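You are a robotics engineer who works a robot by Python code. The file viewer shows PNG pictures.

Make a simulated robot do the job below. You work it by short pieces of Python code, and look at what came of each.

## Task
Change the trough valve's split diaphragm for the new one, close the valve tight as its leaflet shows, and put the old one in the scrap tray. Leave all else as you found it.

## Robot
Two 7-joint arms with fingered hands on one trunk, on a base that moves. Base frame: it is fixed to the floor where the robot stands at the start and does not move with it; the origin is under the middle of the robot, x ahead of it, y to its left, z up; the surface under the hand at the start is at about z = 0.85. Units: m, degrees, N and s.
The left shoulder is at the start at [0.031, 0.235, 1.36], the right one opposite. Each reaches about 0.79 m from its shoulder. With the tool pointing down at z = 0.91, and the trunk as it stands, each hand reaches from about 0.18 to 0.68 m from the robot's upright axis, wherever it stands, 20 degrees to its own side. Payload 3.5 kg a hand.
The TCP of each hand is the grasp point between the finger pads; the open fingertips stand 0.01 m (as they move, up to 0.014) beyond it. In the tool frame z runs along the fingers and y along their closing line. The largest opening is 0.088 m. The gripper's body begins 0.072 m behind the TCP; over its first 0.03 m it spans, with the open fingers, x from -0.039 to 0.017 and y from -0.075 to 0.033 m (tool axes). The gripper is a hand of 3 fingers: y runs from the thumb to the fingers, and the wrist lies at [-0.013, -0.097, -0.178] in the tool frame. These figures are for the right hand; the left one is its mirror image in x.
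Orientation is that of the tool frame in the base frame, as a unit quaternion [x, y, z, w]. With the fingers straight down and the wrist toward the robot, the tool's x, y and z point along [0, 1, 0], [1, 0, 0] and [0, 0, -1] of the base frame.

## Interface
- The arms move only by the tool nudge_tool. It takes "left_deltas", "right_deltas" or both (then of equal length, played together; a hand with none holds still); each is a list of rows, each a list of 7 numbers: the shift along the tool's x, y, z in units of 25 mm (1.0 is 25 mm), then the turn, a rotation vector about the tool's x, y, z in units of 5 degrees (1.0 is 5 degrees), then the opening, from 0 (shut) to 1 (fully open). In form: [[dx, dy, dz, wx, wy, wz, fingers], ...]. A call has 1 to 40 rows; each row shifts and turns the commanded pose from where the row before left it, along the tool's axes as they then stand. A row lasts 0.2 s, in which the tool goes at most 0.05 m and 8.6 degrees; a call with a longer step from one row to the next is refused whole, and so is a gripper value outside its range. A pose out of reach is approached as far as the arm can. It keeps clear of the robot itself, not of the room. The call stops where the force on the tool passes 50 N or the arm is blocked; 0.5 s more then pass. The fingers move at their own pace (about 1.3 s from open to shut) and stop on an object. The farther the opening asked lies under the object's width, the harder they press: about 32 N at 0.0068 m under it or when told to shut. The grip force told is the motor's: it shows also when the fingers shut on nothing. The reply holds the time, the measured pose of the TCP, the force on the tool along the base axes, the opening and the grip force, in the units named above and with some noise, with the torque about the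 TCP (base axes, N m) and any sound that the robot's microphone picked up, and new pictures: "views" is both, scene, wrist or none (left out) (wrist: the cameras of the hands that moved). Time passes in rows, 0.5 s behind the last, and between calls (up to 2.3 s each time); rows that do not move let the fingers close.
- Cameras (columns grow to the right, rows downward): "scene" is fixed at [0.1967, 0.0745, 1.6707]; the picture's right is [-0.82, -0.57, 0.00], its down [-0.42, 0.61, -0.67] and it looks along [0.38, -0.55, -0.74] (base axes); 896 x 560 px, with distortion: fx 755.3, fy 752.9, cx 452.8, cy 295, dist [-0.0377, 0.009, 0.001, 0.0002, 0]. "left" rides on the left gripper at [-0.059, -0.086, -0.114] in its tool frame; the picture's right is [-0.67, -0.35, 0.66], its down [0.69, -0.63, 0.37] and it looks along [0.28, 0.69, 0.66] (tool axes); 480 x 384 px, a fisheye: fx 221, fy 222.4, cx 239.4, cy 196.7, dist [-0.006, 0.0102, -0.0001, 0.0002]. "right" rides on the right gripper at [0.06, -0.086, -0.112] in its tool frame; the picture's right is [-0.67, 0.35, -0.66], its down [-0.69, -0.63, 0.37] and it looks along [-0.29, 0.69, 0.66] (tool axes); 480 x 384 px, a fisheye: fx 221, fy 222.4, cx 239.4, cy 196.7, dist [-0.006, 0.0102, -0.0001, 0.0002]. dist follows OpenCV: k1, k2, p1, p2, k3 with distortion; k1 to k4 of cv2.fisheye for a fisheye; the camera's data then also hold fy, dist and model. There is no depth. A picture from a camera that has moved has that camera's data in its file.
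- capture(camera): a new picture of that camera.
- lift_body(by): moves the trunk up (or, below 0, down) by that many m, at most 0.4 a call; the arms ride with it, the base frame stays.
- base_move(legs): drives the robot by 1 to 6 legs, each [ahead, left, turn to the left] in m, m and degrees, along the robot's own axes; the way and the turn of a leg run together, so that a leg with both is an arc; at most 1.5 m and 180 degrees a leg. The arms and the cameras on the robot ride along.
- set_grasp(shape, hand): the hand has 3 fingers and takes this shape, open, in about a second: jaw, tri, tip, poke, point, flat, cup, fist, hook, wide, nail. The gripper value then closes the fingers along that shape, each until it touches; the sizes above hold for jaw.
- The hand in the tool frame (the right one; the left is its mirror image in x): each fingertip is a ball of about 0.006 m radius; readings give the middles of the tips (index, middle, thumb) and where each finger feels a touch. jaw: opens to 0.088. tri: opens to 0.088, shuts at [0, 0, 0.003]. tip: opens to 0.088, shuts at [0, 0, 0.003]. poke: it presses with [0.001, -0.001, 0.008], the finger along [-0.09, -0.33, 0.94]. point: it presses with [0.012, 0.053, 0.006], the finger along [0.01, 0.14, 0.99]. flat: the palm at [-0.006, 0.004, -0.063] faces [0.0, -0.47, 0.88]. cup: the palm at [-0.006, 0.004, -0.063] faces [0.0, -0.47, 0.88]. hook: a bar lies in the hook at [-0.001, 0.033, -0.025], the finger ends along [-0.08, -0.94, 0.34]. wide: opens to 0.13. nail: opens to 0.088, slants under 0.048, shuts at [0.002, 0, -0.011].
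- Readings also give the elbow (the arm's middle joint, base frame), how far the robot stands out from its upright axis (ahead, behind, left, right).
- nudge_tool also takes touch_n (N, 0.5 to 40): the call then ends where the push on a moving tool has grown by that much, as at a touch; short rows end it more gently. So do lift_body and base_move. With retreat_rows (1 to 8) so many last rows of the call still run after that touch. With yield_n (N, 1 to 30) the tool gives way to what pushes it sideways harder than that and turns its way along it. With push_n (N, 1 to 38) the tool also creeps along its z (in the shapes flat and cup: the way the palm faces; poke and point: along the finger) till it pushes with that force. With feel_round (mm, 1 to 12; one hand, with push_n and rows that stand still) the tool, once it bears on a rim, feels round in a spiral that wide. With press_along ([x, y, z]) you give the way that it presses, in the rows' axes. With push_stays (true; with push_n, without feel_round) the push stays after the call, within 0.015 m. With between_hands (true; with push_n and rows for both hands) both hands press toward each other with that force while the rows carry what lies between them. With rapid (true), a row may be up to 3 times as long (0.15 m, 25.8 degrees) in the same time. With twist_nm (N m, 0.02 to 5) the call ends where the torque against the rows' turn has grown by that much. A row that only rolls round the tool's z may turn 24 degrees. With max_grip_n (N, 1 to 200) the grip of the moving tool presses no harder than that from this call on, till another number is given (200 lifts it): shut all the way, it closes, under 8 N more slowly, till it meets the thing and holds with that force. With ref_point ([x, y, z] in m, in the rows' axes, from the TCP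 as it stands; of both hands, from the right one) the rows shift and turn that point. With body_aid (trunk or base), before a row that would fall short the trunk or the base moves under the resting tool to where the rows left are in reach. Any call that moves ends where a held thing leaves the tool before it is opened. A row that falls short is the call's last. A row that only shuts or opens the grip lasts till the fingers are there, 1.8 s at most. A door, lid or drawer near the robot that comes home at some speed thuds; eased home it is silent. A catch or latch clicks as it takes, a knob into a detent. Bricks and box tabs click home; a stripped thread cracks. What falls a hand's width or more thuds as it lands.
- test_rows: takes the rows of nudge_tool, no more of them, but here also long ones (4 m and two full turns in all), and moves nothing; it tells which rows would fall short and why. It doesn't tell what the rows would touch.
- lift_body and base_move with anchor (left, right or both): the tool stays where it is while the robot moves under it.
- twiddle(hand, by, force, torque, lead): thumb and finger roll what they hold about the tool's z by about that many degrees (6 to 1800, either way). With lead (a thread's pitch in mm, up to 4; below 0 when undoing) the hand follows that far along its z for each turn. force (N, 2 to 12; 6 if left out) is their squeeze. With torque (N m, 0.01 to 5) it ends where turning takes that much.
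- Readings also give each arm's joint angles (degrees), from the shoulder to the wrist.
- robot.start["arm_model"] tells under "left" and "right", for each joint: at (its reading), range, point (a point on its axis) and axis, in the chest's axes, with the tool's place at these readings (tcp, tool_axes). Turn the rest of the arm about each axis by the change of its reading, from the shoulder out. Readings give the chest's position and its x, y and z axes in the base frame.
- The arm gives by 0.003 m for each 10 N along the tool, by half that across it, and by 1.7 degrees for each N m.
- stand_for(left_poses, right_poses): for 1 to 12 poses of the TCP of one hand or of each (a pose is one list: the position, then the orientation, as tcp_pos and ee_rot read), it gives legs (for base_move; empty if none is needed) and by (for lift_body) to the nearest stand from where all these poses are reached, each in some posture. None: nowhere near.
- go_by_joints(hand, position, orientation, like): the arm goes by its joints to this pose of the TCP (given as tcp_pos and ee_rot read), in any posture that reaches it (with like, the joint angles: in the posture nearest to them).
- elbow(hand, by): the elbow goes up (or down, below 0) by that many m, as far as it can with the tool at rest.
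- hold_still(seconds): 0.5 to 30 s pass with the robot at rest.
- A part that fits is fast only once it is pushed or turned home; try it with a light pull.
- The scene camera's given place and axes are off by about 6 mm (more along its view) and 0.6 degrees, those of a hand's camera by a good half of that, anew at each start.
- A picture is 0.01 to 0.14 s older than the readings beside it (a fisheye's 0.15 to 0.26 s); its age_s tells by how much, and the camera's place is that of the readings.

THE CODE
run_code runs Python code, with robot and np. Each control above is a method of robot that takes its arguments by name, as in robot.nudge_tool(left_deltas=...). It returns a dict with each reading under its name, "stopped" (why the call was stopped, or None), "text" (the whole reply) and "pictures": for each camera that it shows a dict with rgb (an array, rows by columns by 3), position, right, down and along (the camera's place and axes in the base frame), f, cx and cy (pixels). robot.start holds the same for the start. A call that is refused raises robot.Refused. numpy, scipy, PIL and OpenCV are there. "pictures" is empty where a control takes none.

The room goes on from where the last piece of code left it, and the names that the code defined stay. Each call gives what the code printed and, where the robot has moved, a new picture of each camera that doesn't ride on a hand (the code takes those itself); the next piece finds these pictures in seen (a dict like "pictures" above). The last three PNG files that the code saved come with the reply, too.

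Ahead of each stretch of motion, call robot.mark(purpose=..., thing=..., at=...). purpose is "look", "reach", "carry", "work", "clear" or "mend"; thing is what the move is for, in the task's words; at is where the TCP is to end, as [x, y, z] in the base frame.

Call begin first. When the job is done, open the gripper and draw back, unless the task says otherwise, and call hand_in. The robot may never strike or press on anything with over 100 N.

Request:
begin()

```text
The code runs in /workdir/runs/start0.
time_s: 0.0
left_tcp_pos: [0.5501, -0.08, 1.1459]
left_ee_rot: [0.707, 0.707, 0.0, -0.002]
left_contact_force: [0.8, 0.6, 0.0]
left_moment: [-0.03, 0.02, -0.02]
left_finger_gap: 0.0877
left_gripper_force: 0.1
left_shape: jaw
left_fingertips: [[-0.0048, 0.0495, 0.0022], [0.0089, 0.0505, 0.003], [0.0001, -0.0507, 0.0009]]
left_joint angles: [80.5, 11.3, -63.1, 68.2, 71.3, -98.8, 100.5]
left_elbow: [0.3265, 0.1902, 1.3096]
right_tcp_pos: [0.348, -0.44, 1.1759]
right_ee_rot: [0.707, 0.707, 0.0, -0.001]
right_contact_force: [-0.7, 1.0, -0.4]
right_moment: [-0.04, -0.03, 0.03]
right_finger_gap: 0.0876
right_gripper_force: 0.1
right_shape: jaw
right_fingertips: [[0.005, 0.0492, 0.0025], [-0.0085, 0.0495, 0.0029], [0.0002, -0.0501, 0.0013]]
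right_joint angles: [-8.8, 143.7, -28.3, 125.6, 65.3, -0.3, 68.2]
right_elbow: [0.0602, -0.4328, 1.5739]
trunk travel left (down, up): [-0.417, 0.038]
robot x, y, heading: [0.0016, -0.001, -0.1]
stands out: [0.615, 0.23, 0.302, 0.516]
chest position: [-0.0264, -0.0029, 1.344]
chest axes: [[1.0, 0.0, -0.0065], [0.0, 1.0, 0.0017], [0.0065, -0.0017, 1.0]]
at 0 s; pictures: scene
```

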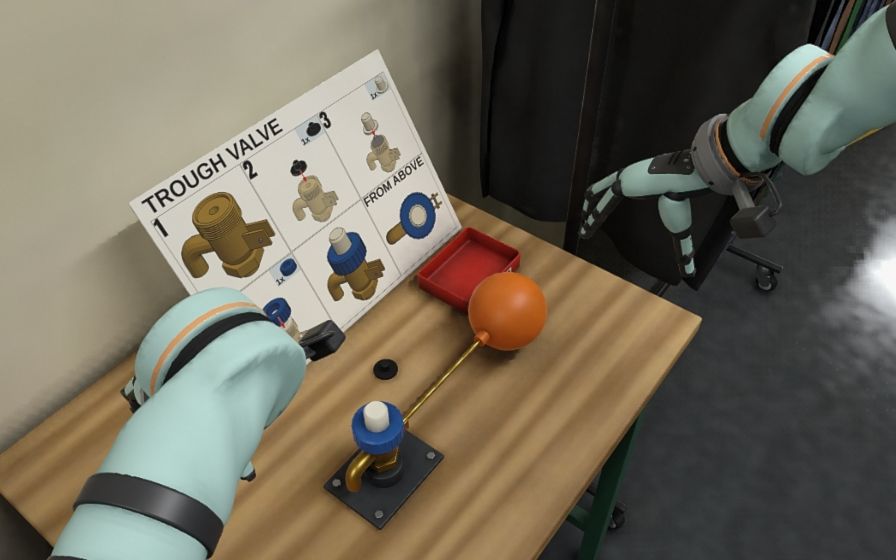

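```python
from PIL import Image
import cv2, json
print(robot.start.keys())
print(robot.start['arm_model'])
P={}
for c in ['scene','left','right']:
    r=robot.capture(camera=c)
    print(r.keys())
    p=r['pictures'][c]; P[c]=p
    print({k:v for k,v in p.items() if k!='rgb'})
Image.fromarray(P['scene']['rgb']).crop((120,40,480,350)).resize((1440,1240),Image.LANCZOS).save('a.png')
Image.fromarray(P['left']['rgb']).resize((1200,960),Image.LANCZOS).save('b.png')
Image.fromarray(P['right']['rgb']).resize((1200,960),Image.LANCZOS).save('c.png')
```

```text
dict_keys(['stopped', 'text', 'time_s', 'left_tcp_pos', 'left_ee_rot', 'left_contact_force', 'left_moment', 'left_finger_gap', 'left_gripper_force', 'left_shape', 'left_fingertips', 'left_joint angles', 'left_elbow', 'right_tcp_pos', 'right_ee_rot', 'right_contact_force', 'right_moment', 'right_finger_gap', 'right_gripper_force', 'right_shape', 'right_fingertips', 'right_joint angles', 'right_elbow', 'trunk travel left (down, up)', 'robot x, y, heading', 'stands out', 'chest position', 'chest axes', 'pictures', 'arm_model'])
{'left': {'at': [80.46, 11.26, -63.08, 68.23, 71.32, -98.81, 100.45], 'range': [[-66.0, 170.0], [-23.0, 147.0], [-147.0, 147.0], [2.0, 144.0], [-164.0, 164.0], [-164.0, 164.0], [-172.0, 172.0]], 'point': [[0.0375, 0.1753, 0.0009], [0.0571, 0.2378, 0.0167], [0.1457, 0.2332, -0.0001], [0.3521, 0.1942, -0.0341], [0.4105, 0.1181, -0.032], [0.4783, -0.063, -0.0128], [0.5118, -0.0631, -0.0565]], 'axis': [[0.0005, -0.9558, -0.2939], [0.1639, -0.2899, 0.9429], [-0.9813, 0.0503, 0.186], [-0.192, -0.1742, -0.9658], [-0.3489, 0.9319, -0.0987], [-0.9802, 0.1569, -0.1205], [-0.6076, 0.0019, 0.7942]], 'slides': [False, False, False, False, False, False, False], 'tcp': [0.5765, -0.0761, -0.1899], 'tool_axes': [[0.0001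, 1.0, -0.0023], [1.0, -0.0001, 0.0073], [0.0073, -0.0023, -1.0]]}, 'right': {'at': [-8.76, 143.73, -28.34, 125.64, 65.28, -0.31, 68.17], 'range': [[-66.0, 170.0], [-23.0, 147.0], [-147.0, 147.0], [2.0, 144.0], [-164.0, 164.0], [-164.0, 164.0], [-172.0, 172.0]], 'point': [[0.0375, -0.1707, 0.0015], [0.0344, -0.2381, 0.0018], [0.0425, -0.2916, 0.0741], [0.0848, -0.4286, 0.2313], [0.1562, -0.4494, 0.1707], [0.2744, -0.4489, 0.0165], [0.3078, -0.449, -0.0272]], 'axis': [[-0.0006, -0.9548, 0.2971], [-0.9886, 0.0452, 0.1435], [0.0891, -0.5923, 0.8007], [0.576, 0.6866, 0.4437], [0.6084, 0.0025, -0.7936], [0.9423, -0.322, 0.0912], [0.6071, -0.0018, -0.7947]], 'slides': [False, False, False, False, False, False, False], 'tcp': [0.3725, -0.4366, -0.1607], 'tool_axes': [[0.0003, 1.0, -0.002], [1.0, -0.0003, 0.0066], [0.0066, -0.002, -1.0]]}}
dict_keys(['stopped', 'text', 'taken', 'pictures'])
{'position': array([0.1967, 0.0745, 1.6707]), 'right': array([-0.8235, -0.5674,  0.    ]), 'down': array([-0.4216,  0.6119, -0.6692]), 'along': array([ 0.3797, -0.5511, -0.7431]), 'f': 755.3, 'cx': 452.8, 'cy': 295.0, 'fy': 752.9, 'dist': array([-0.0377,  0.009 ,  0.001 ,  0.0002,  0.    ]), 'model': 'radial', 'age_s': 0.1}
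dict_keys(['stopped', 'text', 'taken', 'pictures'])
{'position': array([ 0.4656, -0.1386,  1.2597]), 'right': array([-0.3501, -0.669 , -0.6557]), 'down': array([-0.629 ,  0.6866, -0.3647]), 'along': array([ 0.6941,  0.2848, -0.6611]), 'f': 221.0, 'cx': 239.4, 'cy': 196.7, 'fy': 222.4, 'dist': array([-0.006 ,  0.0102, -0.0001,  0.0002]), 'model': 'fisheye', 'age_s': 0.217}
dict_keys(['stopped', 'text', 'taken', 'pictures'])
{'position': array([ 0.262 , -0.3816,  1.2898]), 'right': array([ 0.3477, -0.6721,  0.6537]), 'down': array([-0.6313, -0.6833, -0.3667]), 'along': array([ 0.6932, -0.2852, -0.662 ]), 'f': 221.0, 'cx': 239.4, 'cy': 196.7, 'fy': 222.4, 'dist': array([-0.006 ,  0.0102, -0.0001,  0.0002]), 'model': 'fisheye', 'age_s': 0.175}
at 0 s; pictures: a.png, b.png, c.png
```

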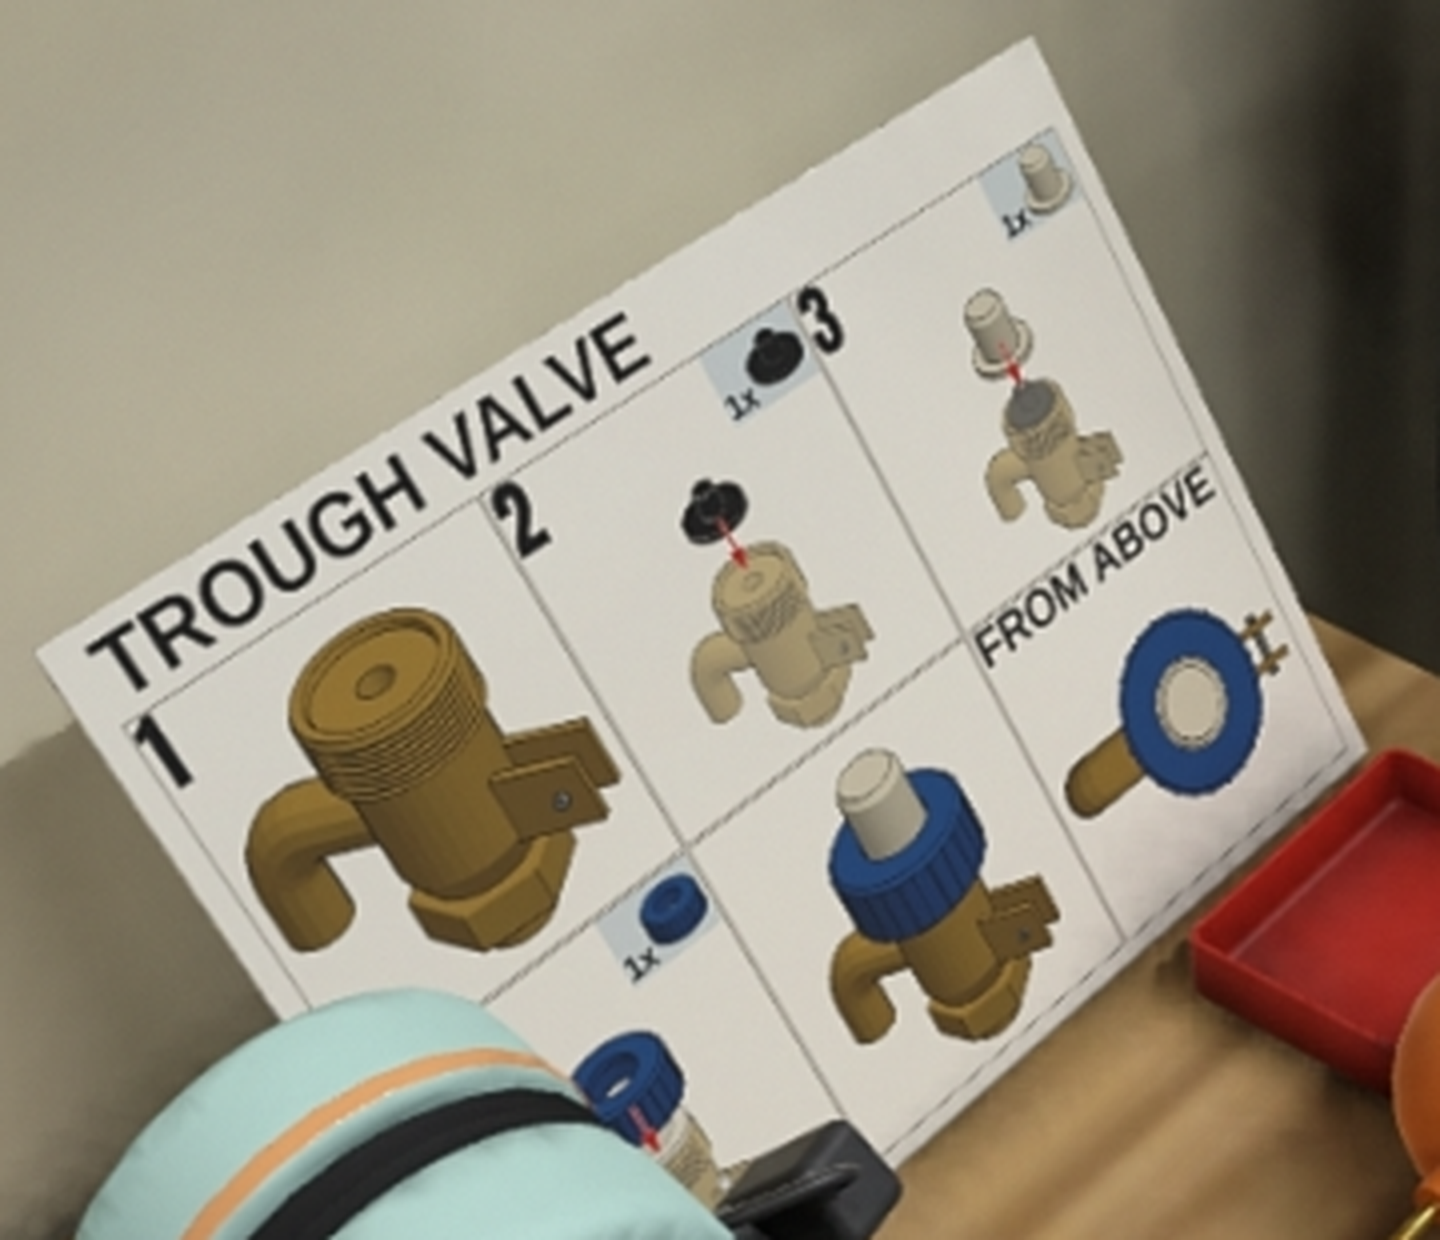

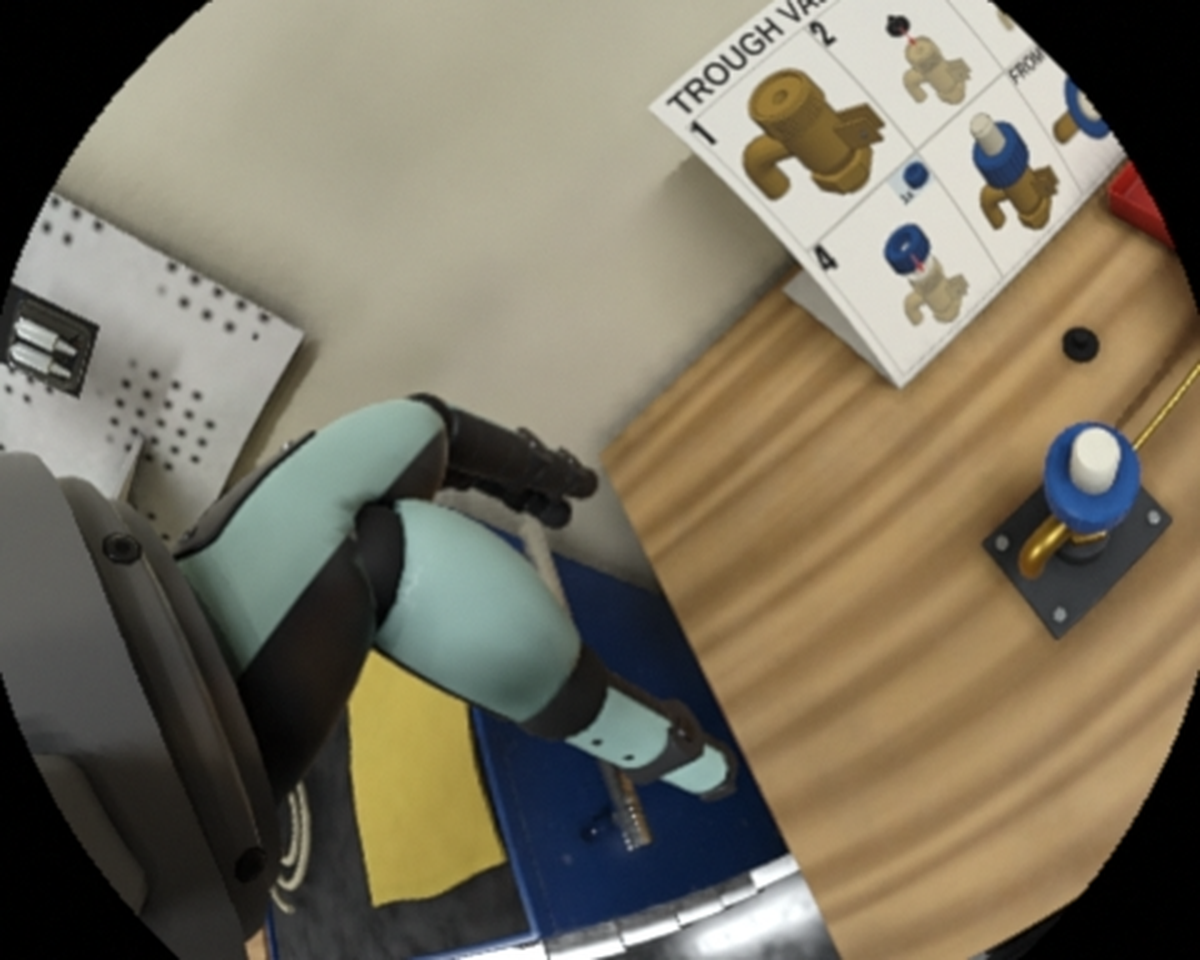

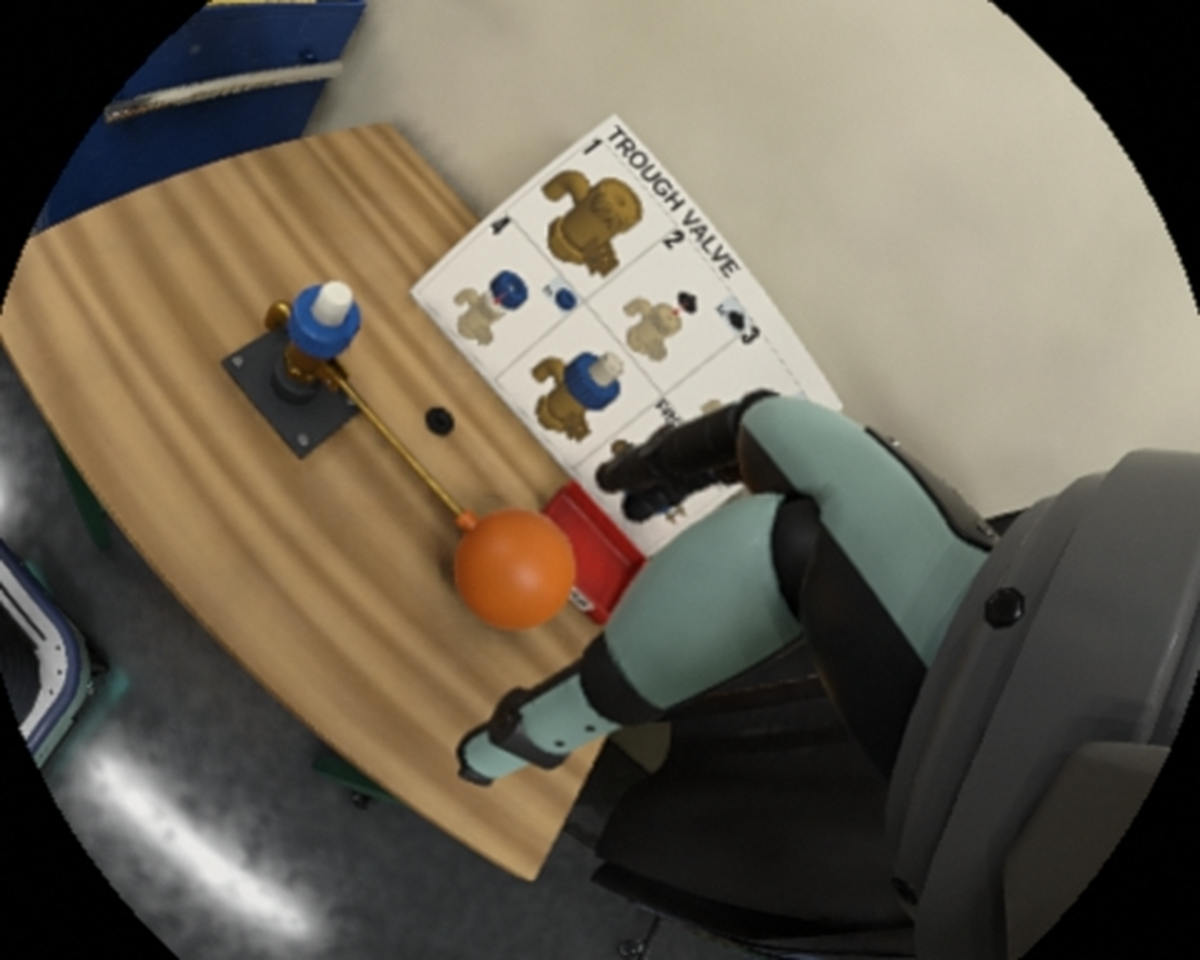

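```python
from scipy.spatial.transform import Rotation as Rot
from scipy.optimize import least_squares
np.set_printoptions(precision=4,suppress=True,linewidth=160)
def cap(c,n=4):
    ps=[robot.capture(camera=c)['pictures'][c] for i in range(n)]
    p=dict(ps[-1]); p['rgb']=np.mean([q['rgb'].astype(float) for q in ps],0).round().astype(np.uint8)
    for k in ['position','right','down','along']:
        p[k]=np.mean([q[k] for q in ps],0)
    return p
def camR(p):
    M=np.array([p['right'],p['down'],p['along']]).T
    u,s,vt=np.linalg.svd(M); return u@vt
def K(p): return np.array([[p['f'],0,p['cx']],[0,p['fy'],p['cy']],[0,0,1.]])
def ray(p,uv):
    a=np.array(uv,float).reshape(-1,1,2)
    if p['model']=='fisheye': n=cv2.fisheye.undistortPoints(a,K(p),np.array(p['dist'],float))
    else: n=cv2.undistortPoints(a,K(p),np.array(p['dist'],float))
    n=n.reshape(-1,2); d=np.c_[n,np.ones(len(n))]@camR(p).T
    d/=np.linalg.norm(d,axis=1)[:,None]
    return d[0] if np.ndim(uv)==1 else d
def proj(p,X):
    X=np.array(X,float); one=X.ndim==1
    c=(X.reshape(-1,3)-p['position'])@camR(p)
    if p['model']=='fisheye':
        r=np.hypot(c[:,0],c[:,1]); th=np.arctan2(r,c[:,2]); k=p['dist']
        td=th*(1+k[0]*th**2+k[1]*th**4+k[2]*th**6+k[3]*th**8)
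        uv=np.c_[p['f']*td*c[:,0]/np.maximum(r,1e-12)+p['cx'],p['fy']*td*c[:,1]/np.maximum(r,1e-12)+p['cy']]
    else:
        uv=cv2.projectPoints(c,np.zeros(3),np.zeros(3),K(p),np.array(p['dist'],float))[0].reshape(-1,2)
    return uv[0] if one else uv
def onz(p,uv,z):
    d=ray(p,uv); t=(z-p['position'][2])/d[...,2]
    return p['position']+d*np.array(t)[...,None]
def tri(obs):
    A=np.zeros((3,3));b=np.zeros(3)
    for p,uv in obs:
        d=ray(p,uv);M=np.eye(3)-np.outer(d,d);A+=M;b+=M@p['position']
    X=np.linalg.solve(A,b)
    return X,[np.round(proj(p,X)-uv,1).tolist() for p,uv in obs]
from PIL import ImageDraw
def zoom(p,box,s,name=None,pts=None,gamma=1.0,grid=10):
    a=p['rgb']
    if gamma!=1: a=(255*(a/255.)**gamma).astype(np.uint8)
    x0,y0,x1,y1=[int(v) for v in box]
    im=Image.fromarray(a).crop((x0,y0,x1,y1)).resize(((x1-x0)*s,(y1-y0)*s),Image.BICUBIC)
    d=ImageDraw.Draw(im)
    if grid:
        for x in range((x0//grid+1)*grid,x1,grid):
            X=(x-x0+.5)*s; d.line([X,0,X,8],fill=(255,255,0)); d.text((X-8,9),str(x),fill=(255,255,0))
        for y in range((y0//grid+1)*grid,y1,grid):
            Y=(y-y0+.5)*s; d.line([0,Y,8,Y],fill=(255,255,0)); d.text((10,Y-5),str(y),fill=(255,255,0))
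    if pts is not None:
        for u,v in np.array(pts).reshape(-1,2):
            X=(u-x0+.5)*s;Y=(v-y0+.5)*s; d.ellipse([X-1.5,Y-1.5,X+1.5,Y+1.5],fill=(255,0,0))
    if name: im.save(name)
    return im
for c in P: P[c]=cap(c,6)
P0=dict(P)
zoom(P['scene'],(310,345,460,535),7,'a.png',gamma=.75)
zoom(P['left'],(380,120,480,265),9,'b.png',gamma=.75)
zoom(P['right'],(80,100,200,195),10,'c.png',gamma=.75)
```

```text
at 0 s; pictures: a.png, b.png, c.png
```

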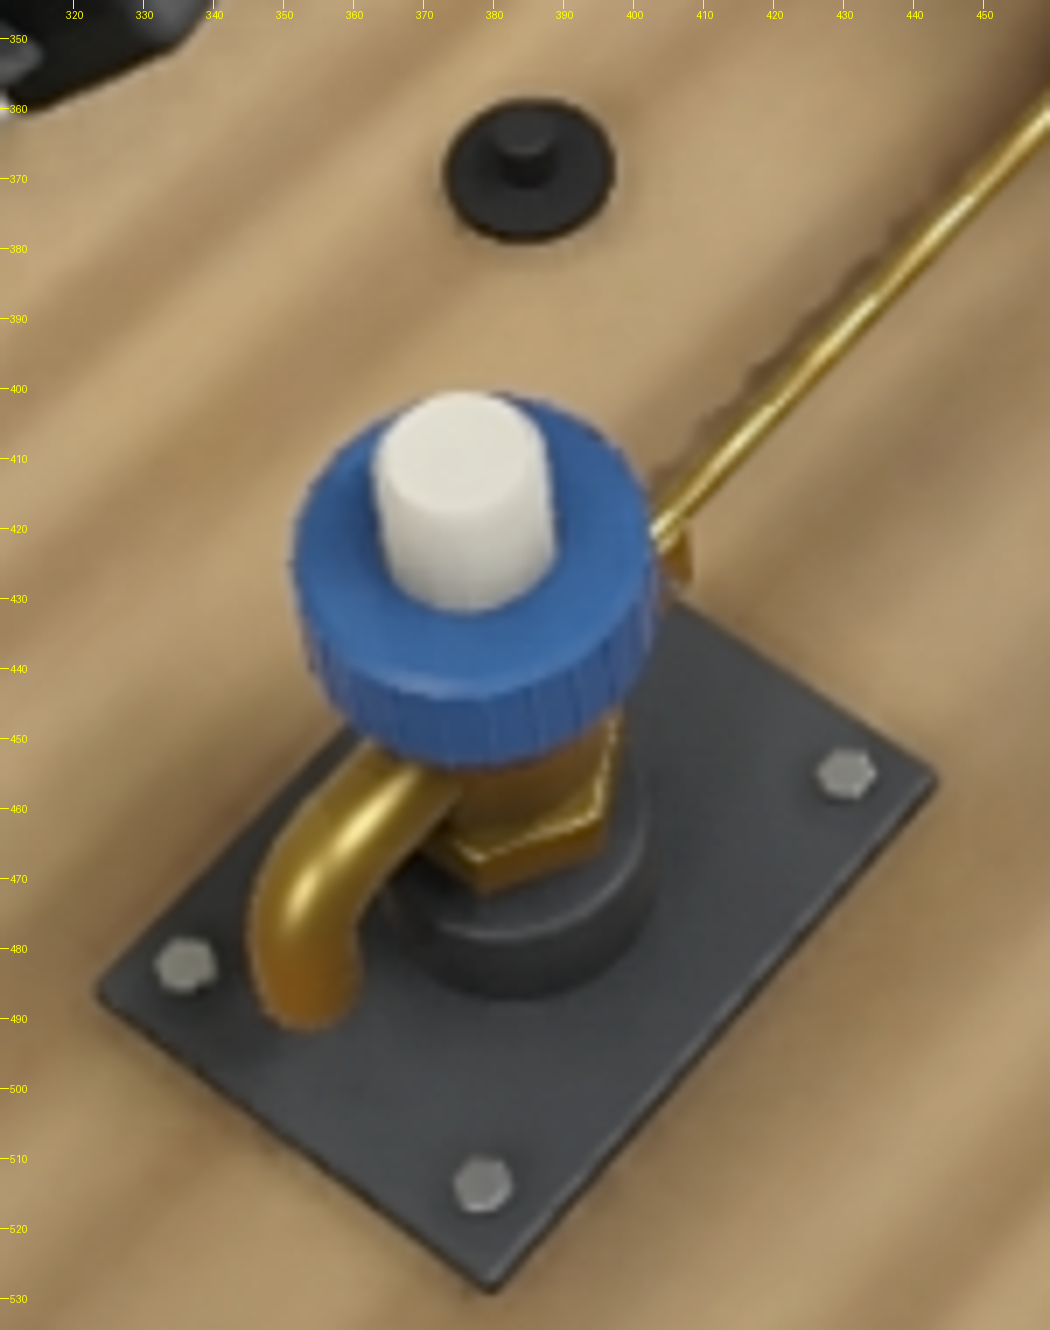

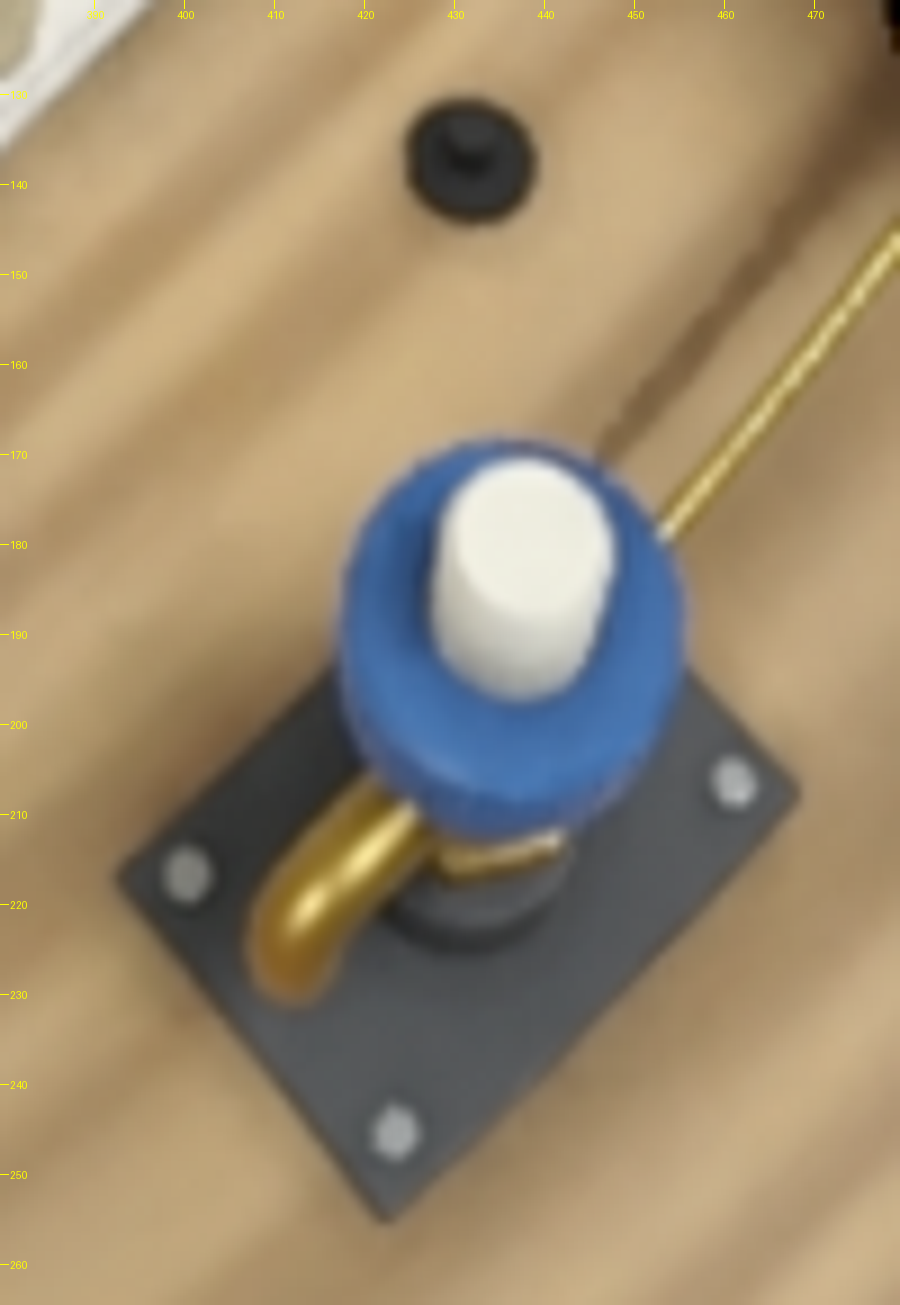

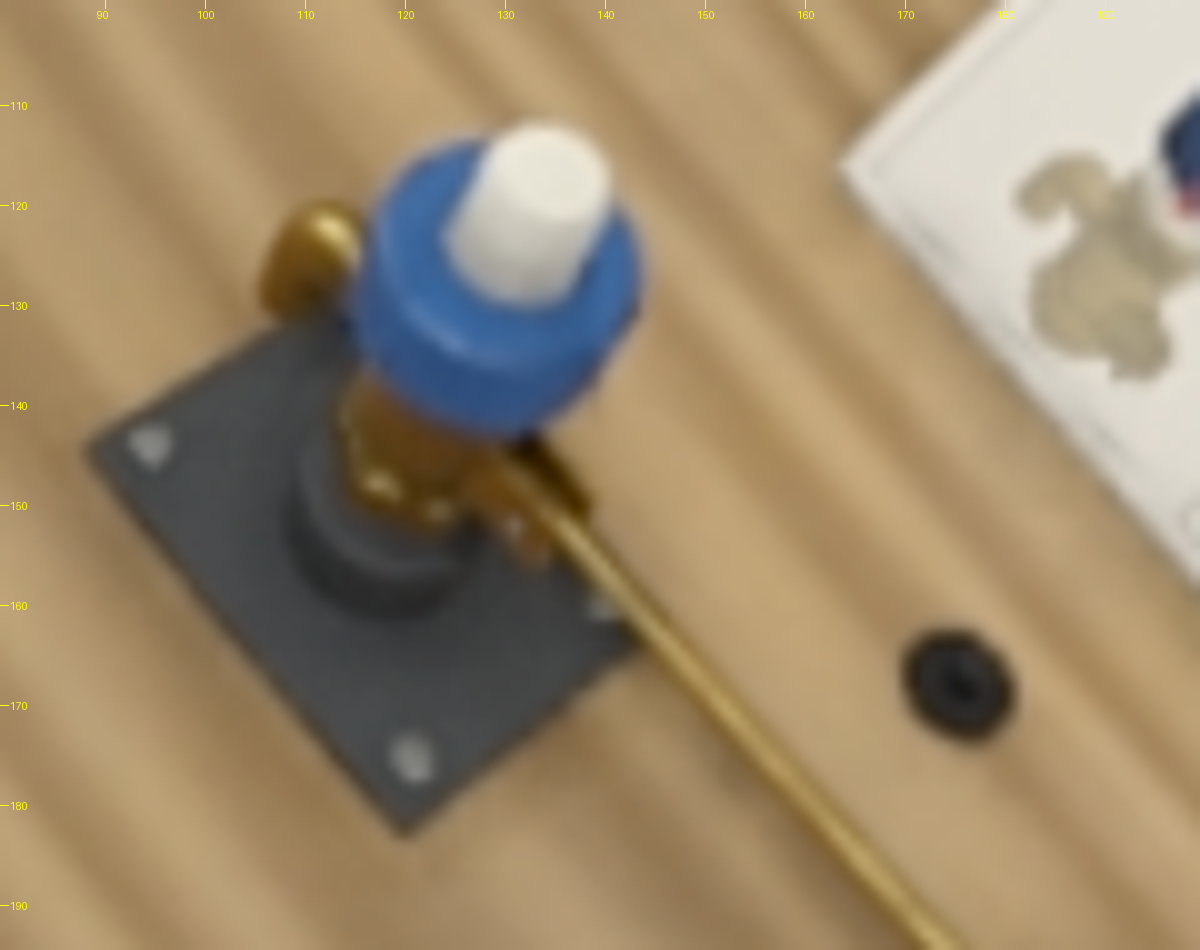

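```python
S,L,R_=P['scene'],P['left'],P['right']
pts={'white':[(375.2,409.2),(438.5,179.3),(134.5,116.3)],'A':[(378.5,513.6),(423.5,245.3),(94.5,144)],'B':[(430.5,454.9),(461.1,206.5),(120.6,175.3)],'disc':[(385.1,368.9),(431.8,137.4),(175.4,168.1)],'C':[(336.1,482.2),(400.4,216.6),None],
'cornerA':[(379.5,528.8),(422.3,255),(87.5,144.5)],'cornerB':[(443.3,455.8),(468.5,207.7),(120,183)]}
for k,v in pts.items():
    print(k,tri([(p,uv) for p,uv in zip((S,L,R_),v) if uv]))
    if v[2]: print('   LR',tri([(L,v[1]),(R_,v[2])]),' SR',tri([(S,v[0]),(R_,v[2])]))
zoom(S,(400,215,570,365),7,'a.png',gamma=.85)
zoom(R_,(170,180,270,260),10,'c.png',gamma=.85)
zoom(S,(270,110,450,320),7,'b.png',gamma=.75,grid=0)
```

```text
white (array([ 0.5257, -0.255 ,  0.9864]), [[-0.2, -5.6], [-1.3, 2.1], [-1.9, 0.9]])
   LR (array([ 0.5258, -0.2569,  0.9909]), [[-0.1, -0.6], [-0.4, 0.1]])  SR (array([ 0.5271, -0.2535,  0.9837]), [[-1.8, -3.9], [-2.3, 1.1]])
A (array([ 0.4962, -0.2054,  0.8582]), [[-1.6, -6.5], [-1.5, 1.6], [-2.0, 1.7]])
   LR (array([ 0.4965, -0.2082,  0.868 ]), [[-0.0, -0.7], [-0.5, 0.0]])  SR (array([ 0.4973, -0.2034,  0.8556]), [[-3.2, -4.6], [-2.4, 1.5]])
B (array([ 0.4901, -0.3006,  0.8612]), [[-1.3, -5.7], [-1.0, 1.7], [-1.8, 1.3]])
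   LR (array([ 0.4908, -0.3019,  0.8683]), [[-0.1, -0.6], [-0.4, 0.1]])  SR (array([ 0.4913, -0.2993,  0.8574]), [[-2.6, -3.9], [-2.2, 1.4]])
disc (array([ 0.6169, -0.3756,  0.8567]), [[0.1, -5.4], [-0.7, 1.4], [-1.7, 0.6]])
   LR (array([ 0.6166, -0.3772,  0.8619]), [[-0.1, -0.6], [-0.4, 0.1]])  SR (array([ 0.6198, -0.3753,  0.8516]), [[-1.4, -3.9], [-2.1, 0.8]])
C (array([ 0.5748, -0.22  ,  0.8127]), [[1.5, -0.4], [-0.9, 0.1]])
cornerA (array([ 0.4861, -0.1938,  0.8514]), [[-1.5, -6.7], [-1.7, 1.9], [-1.9, 1.8]])
   LR (array([ 0.4863, -0.197 ,  0.8621]), [[-0.0, -0.5], [-0.4, 0.0]])  SR (array([ 0.4871, -0.1913,  0.8486]), [[-3.3, -4.5], [-2.3, 1.5]])
cornerB (array([ 0.4785, -0.3111,  0.8558]), [[-1.4, -5.8], [-1.0, 1.7], [-1.9, 1.4]])
   LR (array([ 0.4794, -0.3123,  0.8632]), [[-0.1, -0.7], [-0.5, 0.1]])  SR (array([ 0.48  , -0.31  ,  0.8515]), [[-2.8, -4.0], [-2.3, 1.5]])
at 0 s; pictures: a.png, c.png, b.png
```

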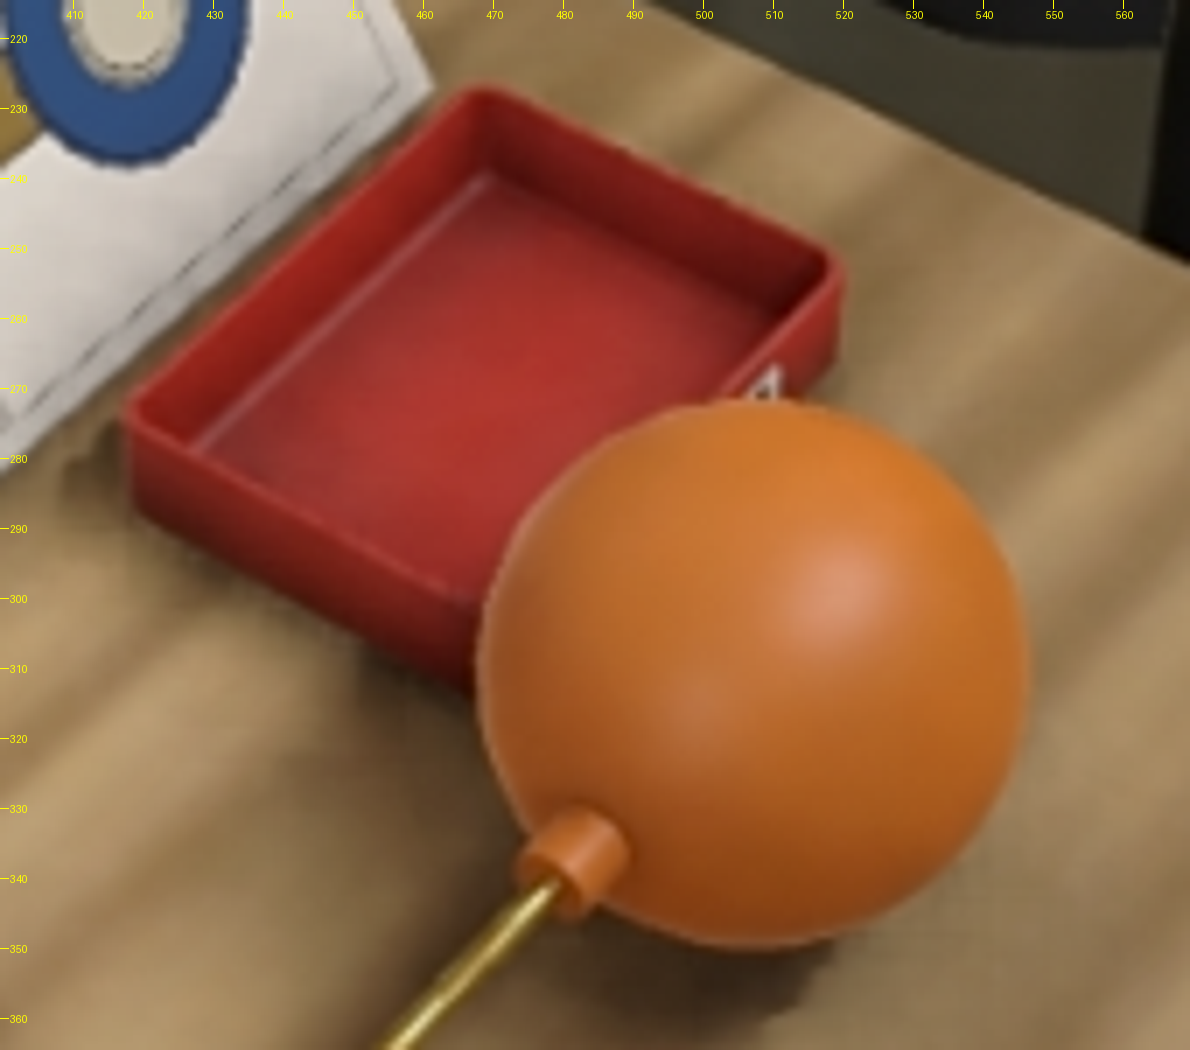

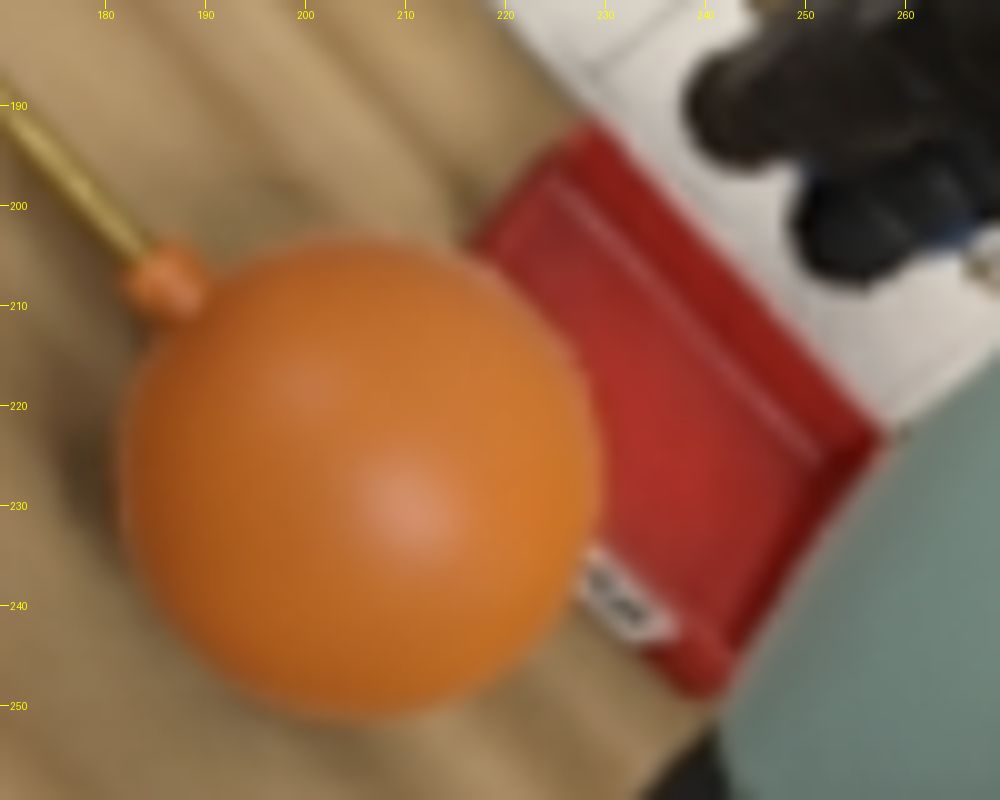

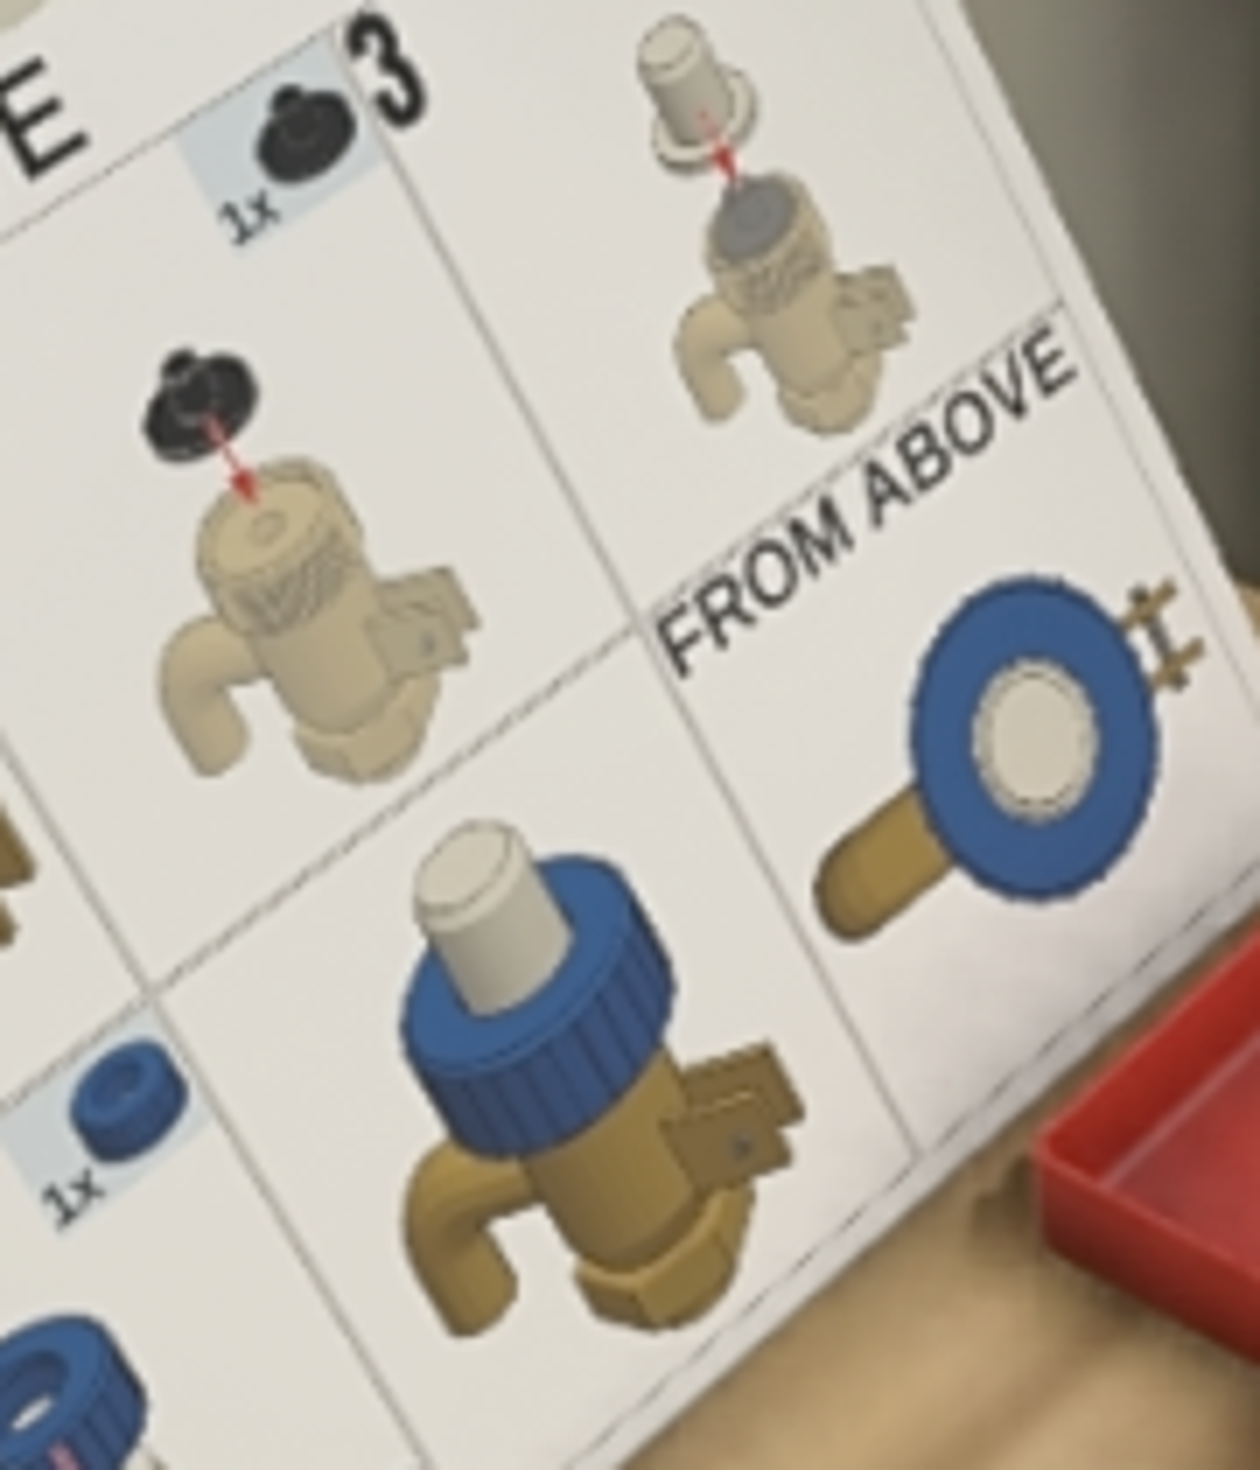

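```python
def sheet(items,s=10,w=16,name='a.png',cols=4,gamma=.85):
    ims=[]
    for p,uv in items:
        x,y=int(round(uv[0])),int(round(uv[1]))
        ims.append(zoom(p,(x-w,y-w,x+w,y+w),s,pts=[uv],grid=5,gamma=gamma))
    W=2*w*s; rows=(len(ims)+cols-1)//cols
    o=Image.new('RGB',(cols*(W+4),rows*(W+4)))
    for i,im in enumerate(ims): o.paste(im,((i%cols)*(W+4),(i//cols)*(W+4)))
    o.save(name)
cand={'leafTL':[(129.5,203),(259.5,42),(245.5,45.5)],
'leafBL':[None,(360,154.5),(163.5,116)],
'leafTR':[(378,49.5),None,(336,163)],
'tabNR':[(701,319),None,(213,352)],
'tabFL':[None,(240.5,182),(156,49)],
'trayFL':[(417.3,273),(443,78),(228.5,191)],
'trayFR':[(468,226.5),None,(258,223)],
}
it=[(p,uv) for k,v in cand.items() for p,uv in zip((S,L,R_),v) if uv]
sheet(it,cols=4)
for k,v in cand.items(): print(k,tri([(p,uv) for p,uv in zip((S,L,R_),v) if uv]))
```

```text
leafTL (array([ 0.8651, -0.2567,  1.1149]), [[3.4, -6.8], [-1.6, 1.9], [-1.8, 0.3]])
leafBL (array([ 0.711 , -0.2489,  0.8672]), [[-0.2, -0.8], [-0.5, 0.1]])
leafTR (array([ 0.8412, -0.675 ,  1.1103]), [[1.0, -2.2], [-1.1, -0.3]])
tabNR (array([ 0.3031, -0.7001,  0.8465]), [[-2.9, -1.2], [-0.6, 1.7]])
tabFL (array([0.931 , 0.0062, 0.861 ]), [[-0.5, -2.2], [-1.8, 0.4]])
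trayFL (array([ 0.6665, -0.5174,  0.885 ]), [[0.0, -1.8], [-0.3, -0.5], [-1.4, 0.3]])
trayFR (array([ 0.6621, -0.6422,  0.8843]), [[0.1, -2.2], [-1.2, 0.1]])
at 0 s; pictures: a.png
```

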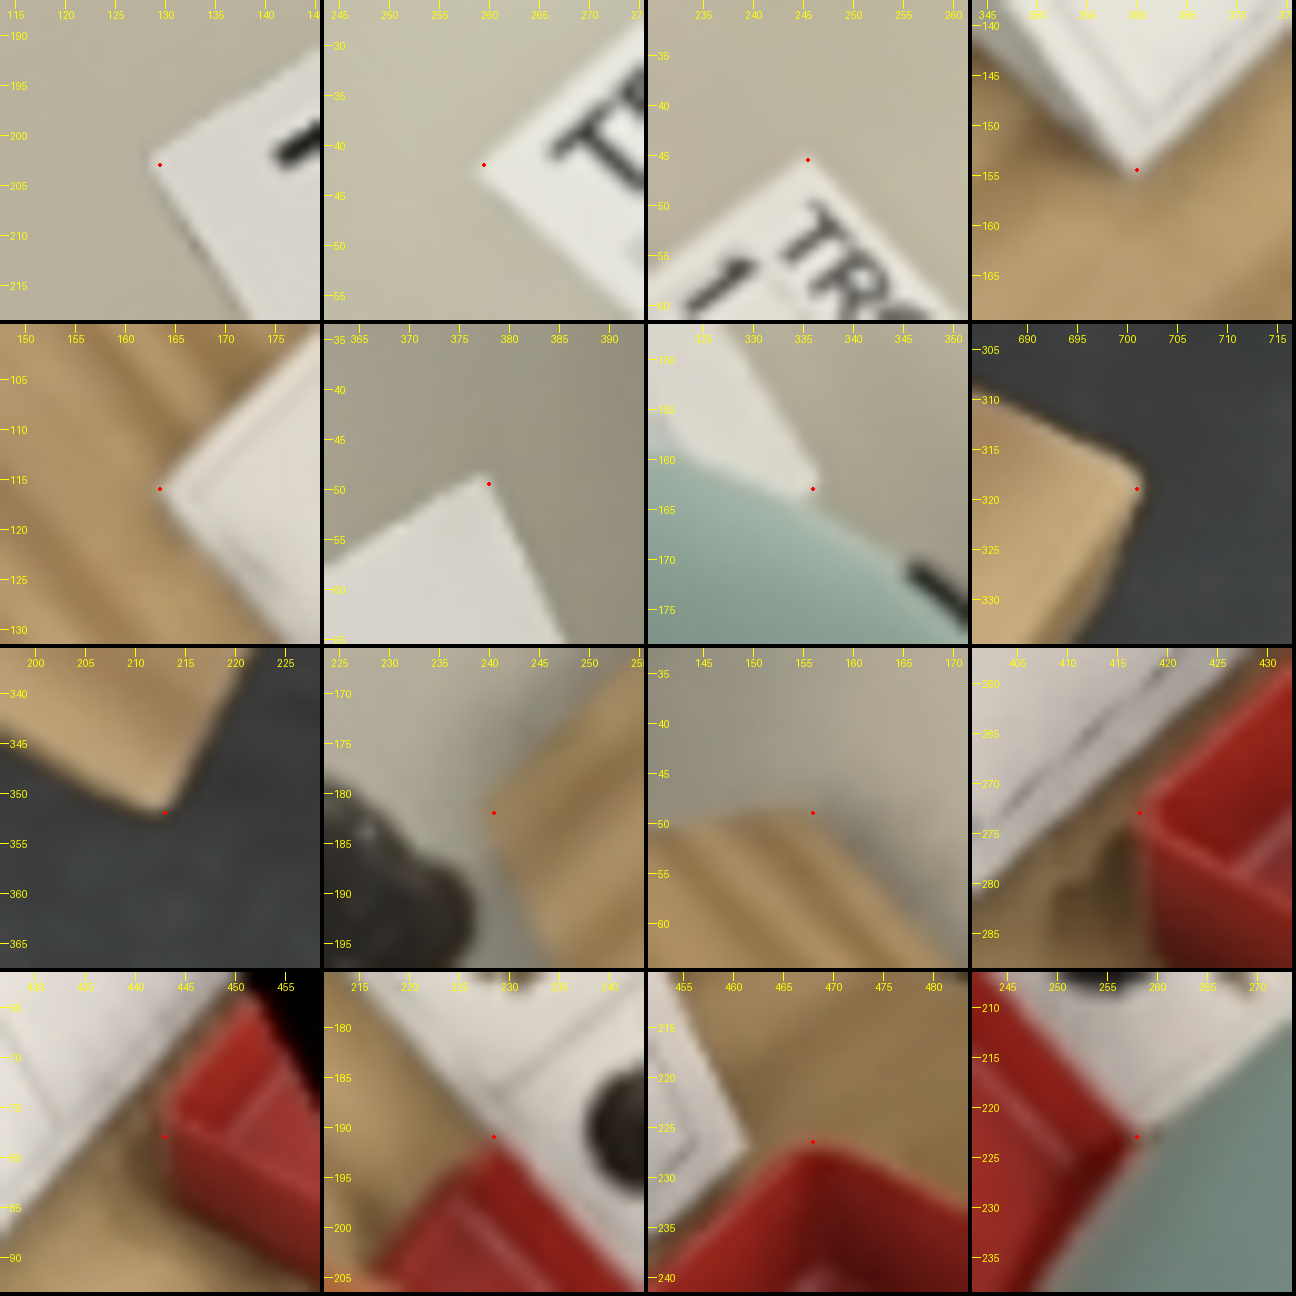

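```python
st=robot.start
def tool(r,h): return np.array(r[h+'_tcp_pos'],float),Rot.from_quat(r[h+'_ee_rot'])
def tips(r,h):
    p,R=tool(r,h); return p+R.apply(np.array(r[h+'_fingertips'],float))
tr=tips(st,'right'); tl=tips(st,'left')
def circ3(p,X,rad,n=24):
    d=X-p['position']; d/=np.linalg.norm(d); a=np.cross(d,[0.1,0.2,1]); a/=np.linalg.norm(a); b=np.cross(d,a)
    t=np.linspace(0,2*np.pi,n,endpoint=False)
    return proj(p,X+rad*(np.outer(np.cos(t),a)+np.outer(np.sin(t),b)))
def tipview(p,Xs,w=20,s=12):
    uv=proj(p,np.mean(Xs,0)); x,y=int(uv[0]),int(uv[1])
    return zoom(p,(x-w,y-w,x+w,y+w),s,pts=np.vstack([circ3(p,X,.006) for X in Xs]),grid=5,gamma=.6)
def mosaic(ims,cols,name):
    W=max(i.size[0] for i in ims);H=max(i.size[1] for i in ims);rows=(len(ims)+cols-1)//cols
    o=Image.new('RGB',(cols*(W+4),rows*(H+4)))
    for i,im in enumerate(ims): o.paste(im,((i%cols)*(W+4),(i//cols)*(H+4)))
    o.save(name)
mosaic([tipview(S,tr[:2]),tipview(S,tr[2:]),tipview(S,tl[2:]),tipview(R_,tr[:2],24,10),tipview(R_,tr[2:],24,10),tipview(S,tl[:2]),tipview(L,tl[:2],24,10),tipview(L,tl[2:],24,10)],3,'a.png')
print(proj(S,tr),proj(R_,tr),proj(L,tl),proj(S,tl))
```

```text
[[581.5037 229.368 ]
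 [587.7129 221.7906]
 [680.0972 267.4477]] [[247.4336 189.3434]
 [257.5494 200.2319]
 [198.7255 299.3225]] [[231.3587 190.7185]
 [221.1409 201.4539]
 [281.0465 302.854 ]] [[166.231  396.2457]
 [153.0788 407.3939]
 [246.9175 459.6515]]
at 0 s; pictures: a.png
```

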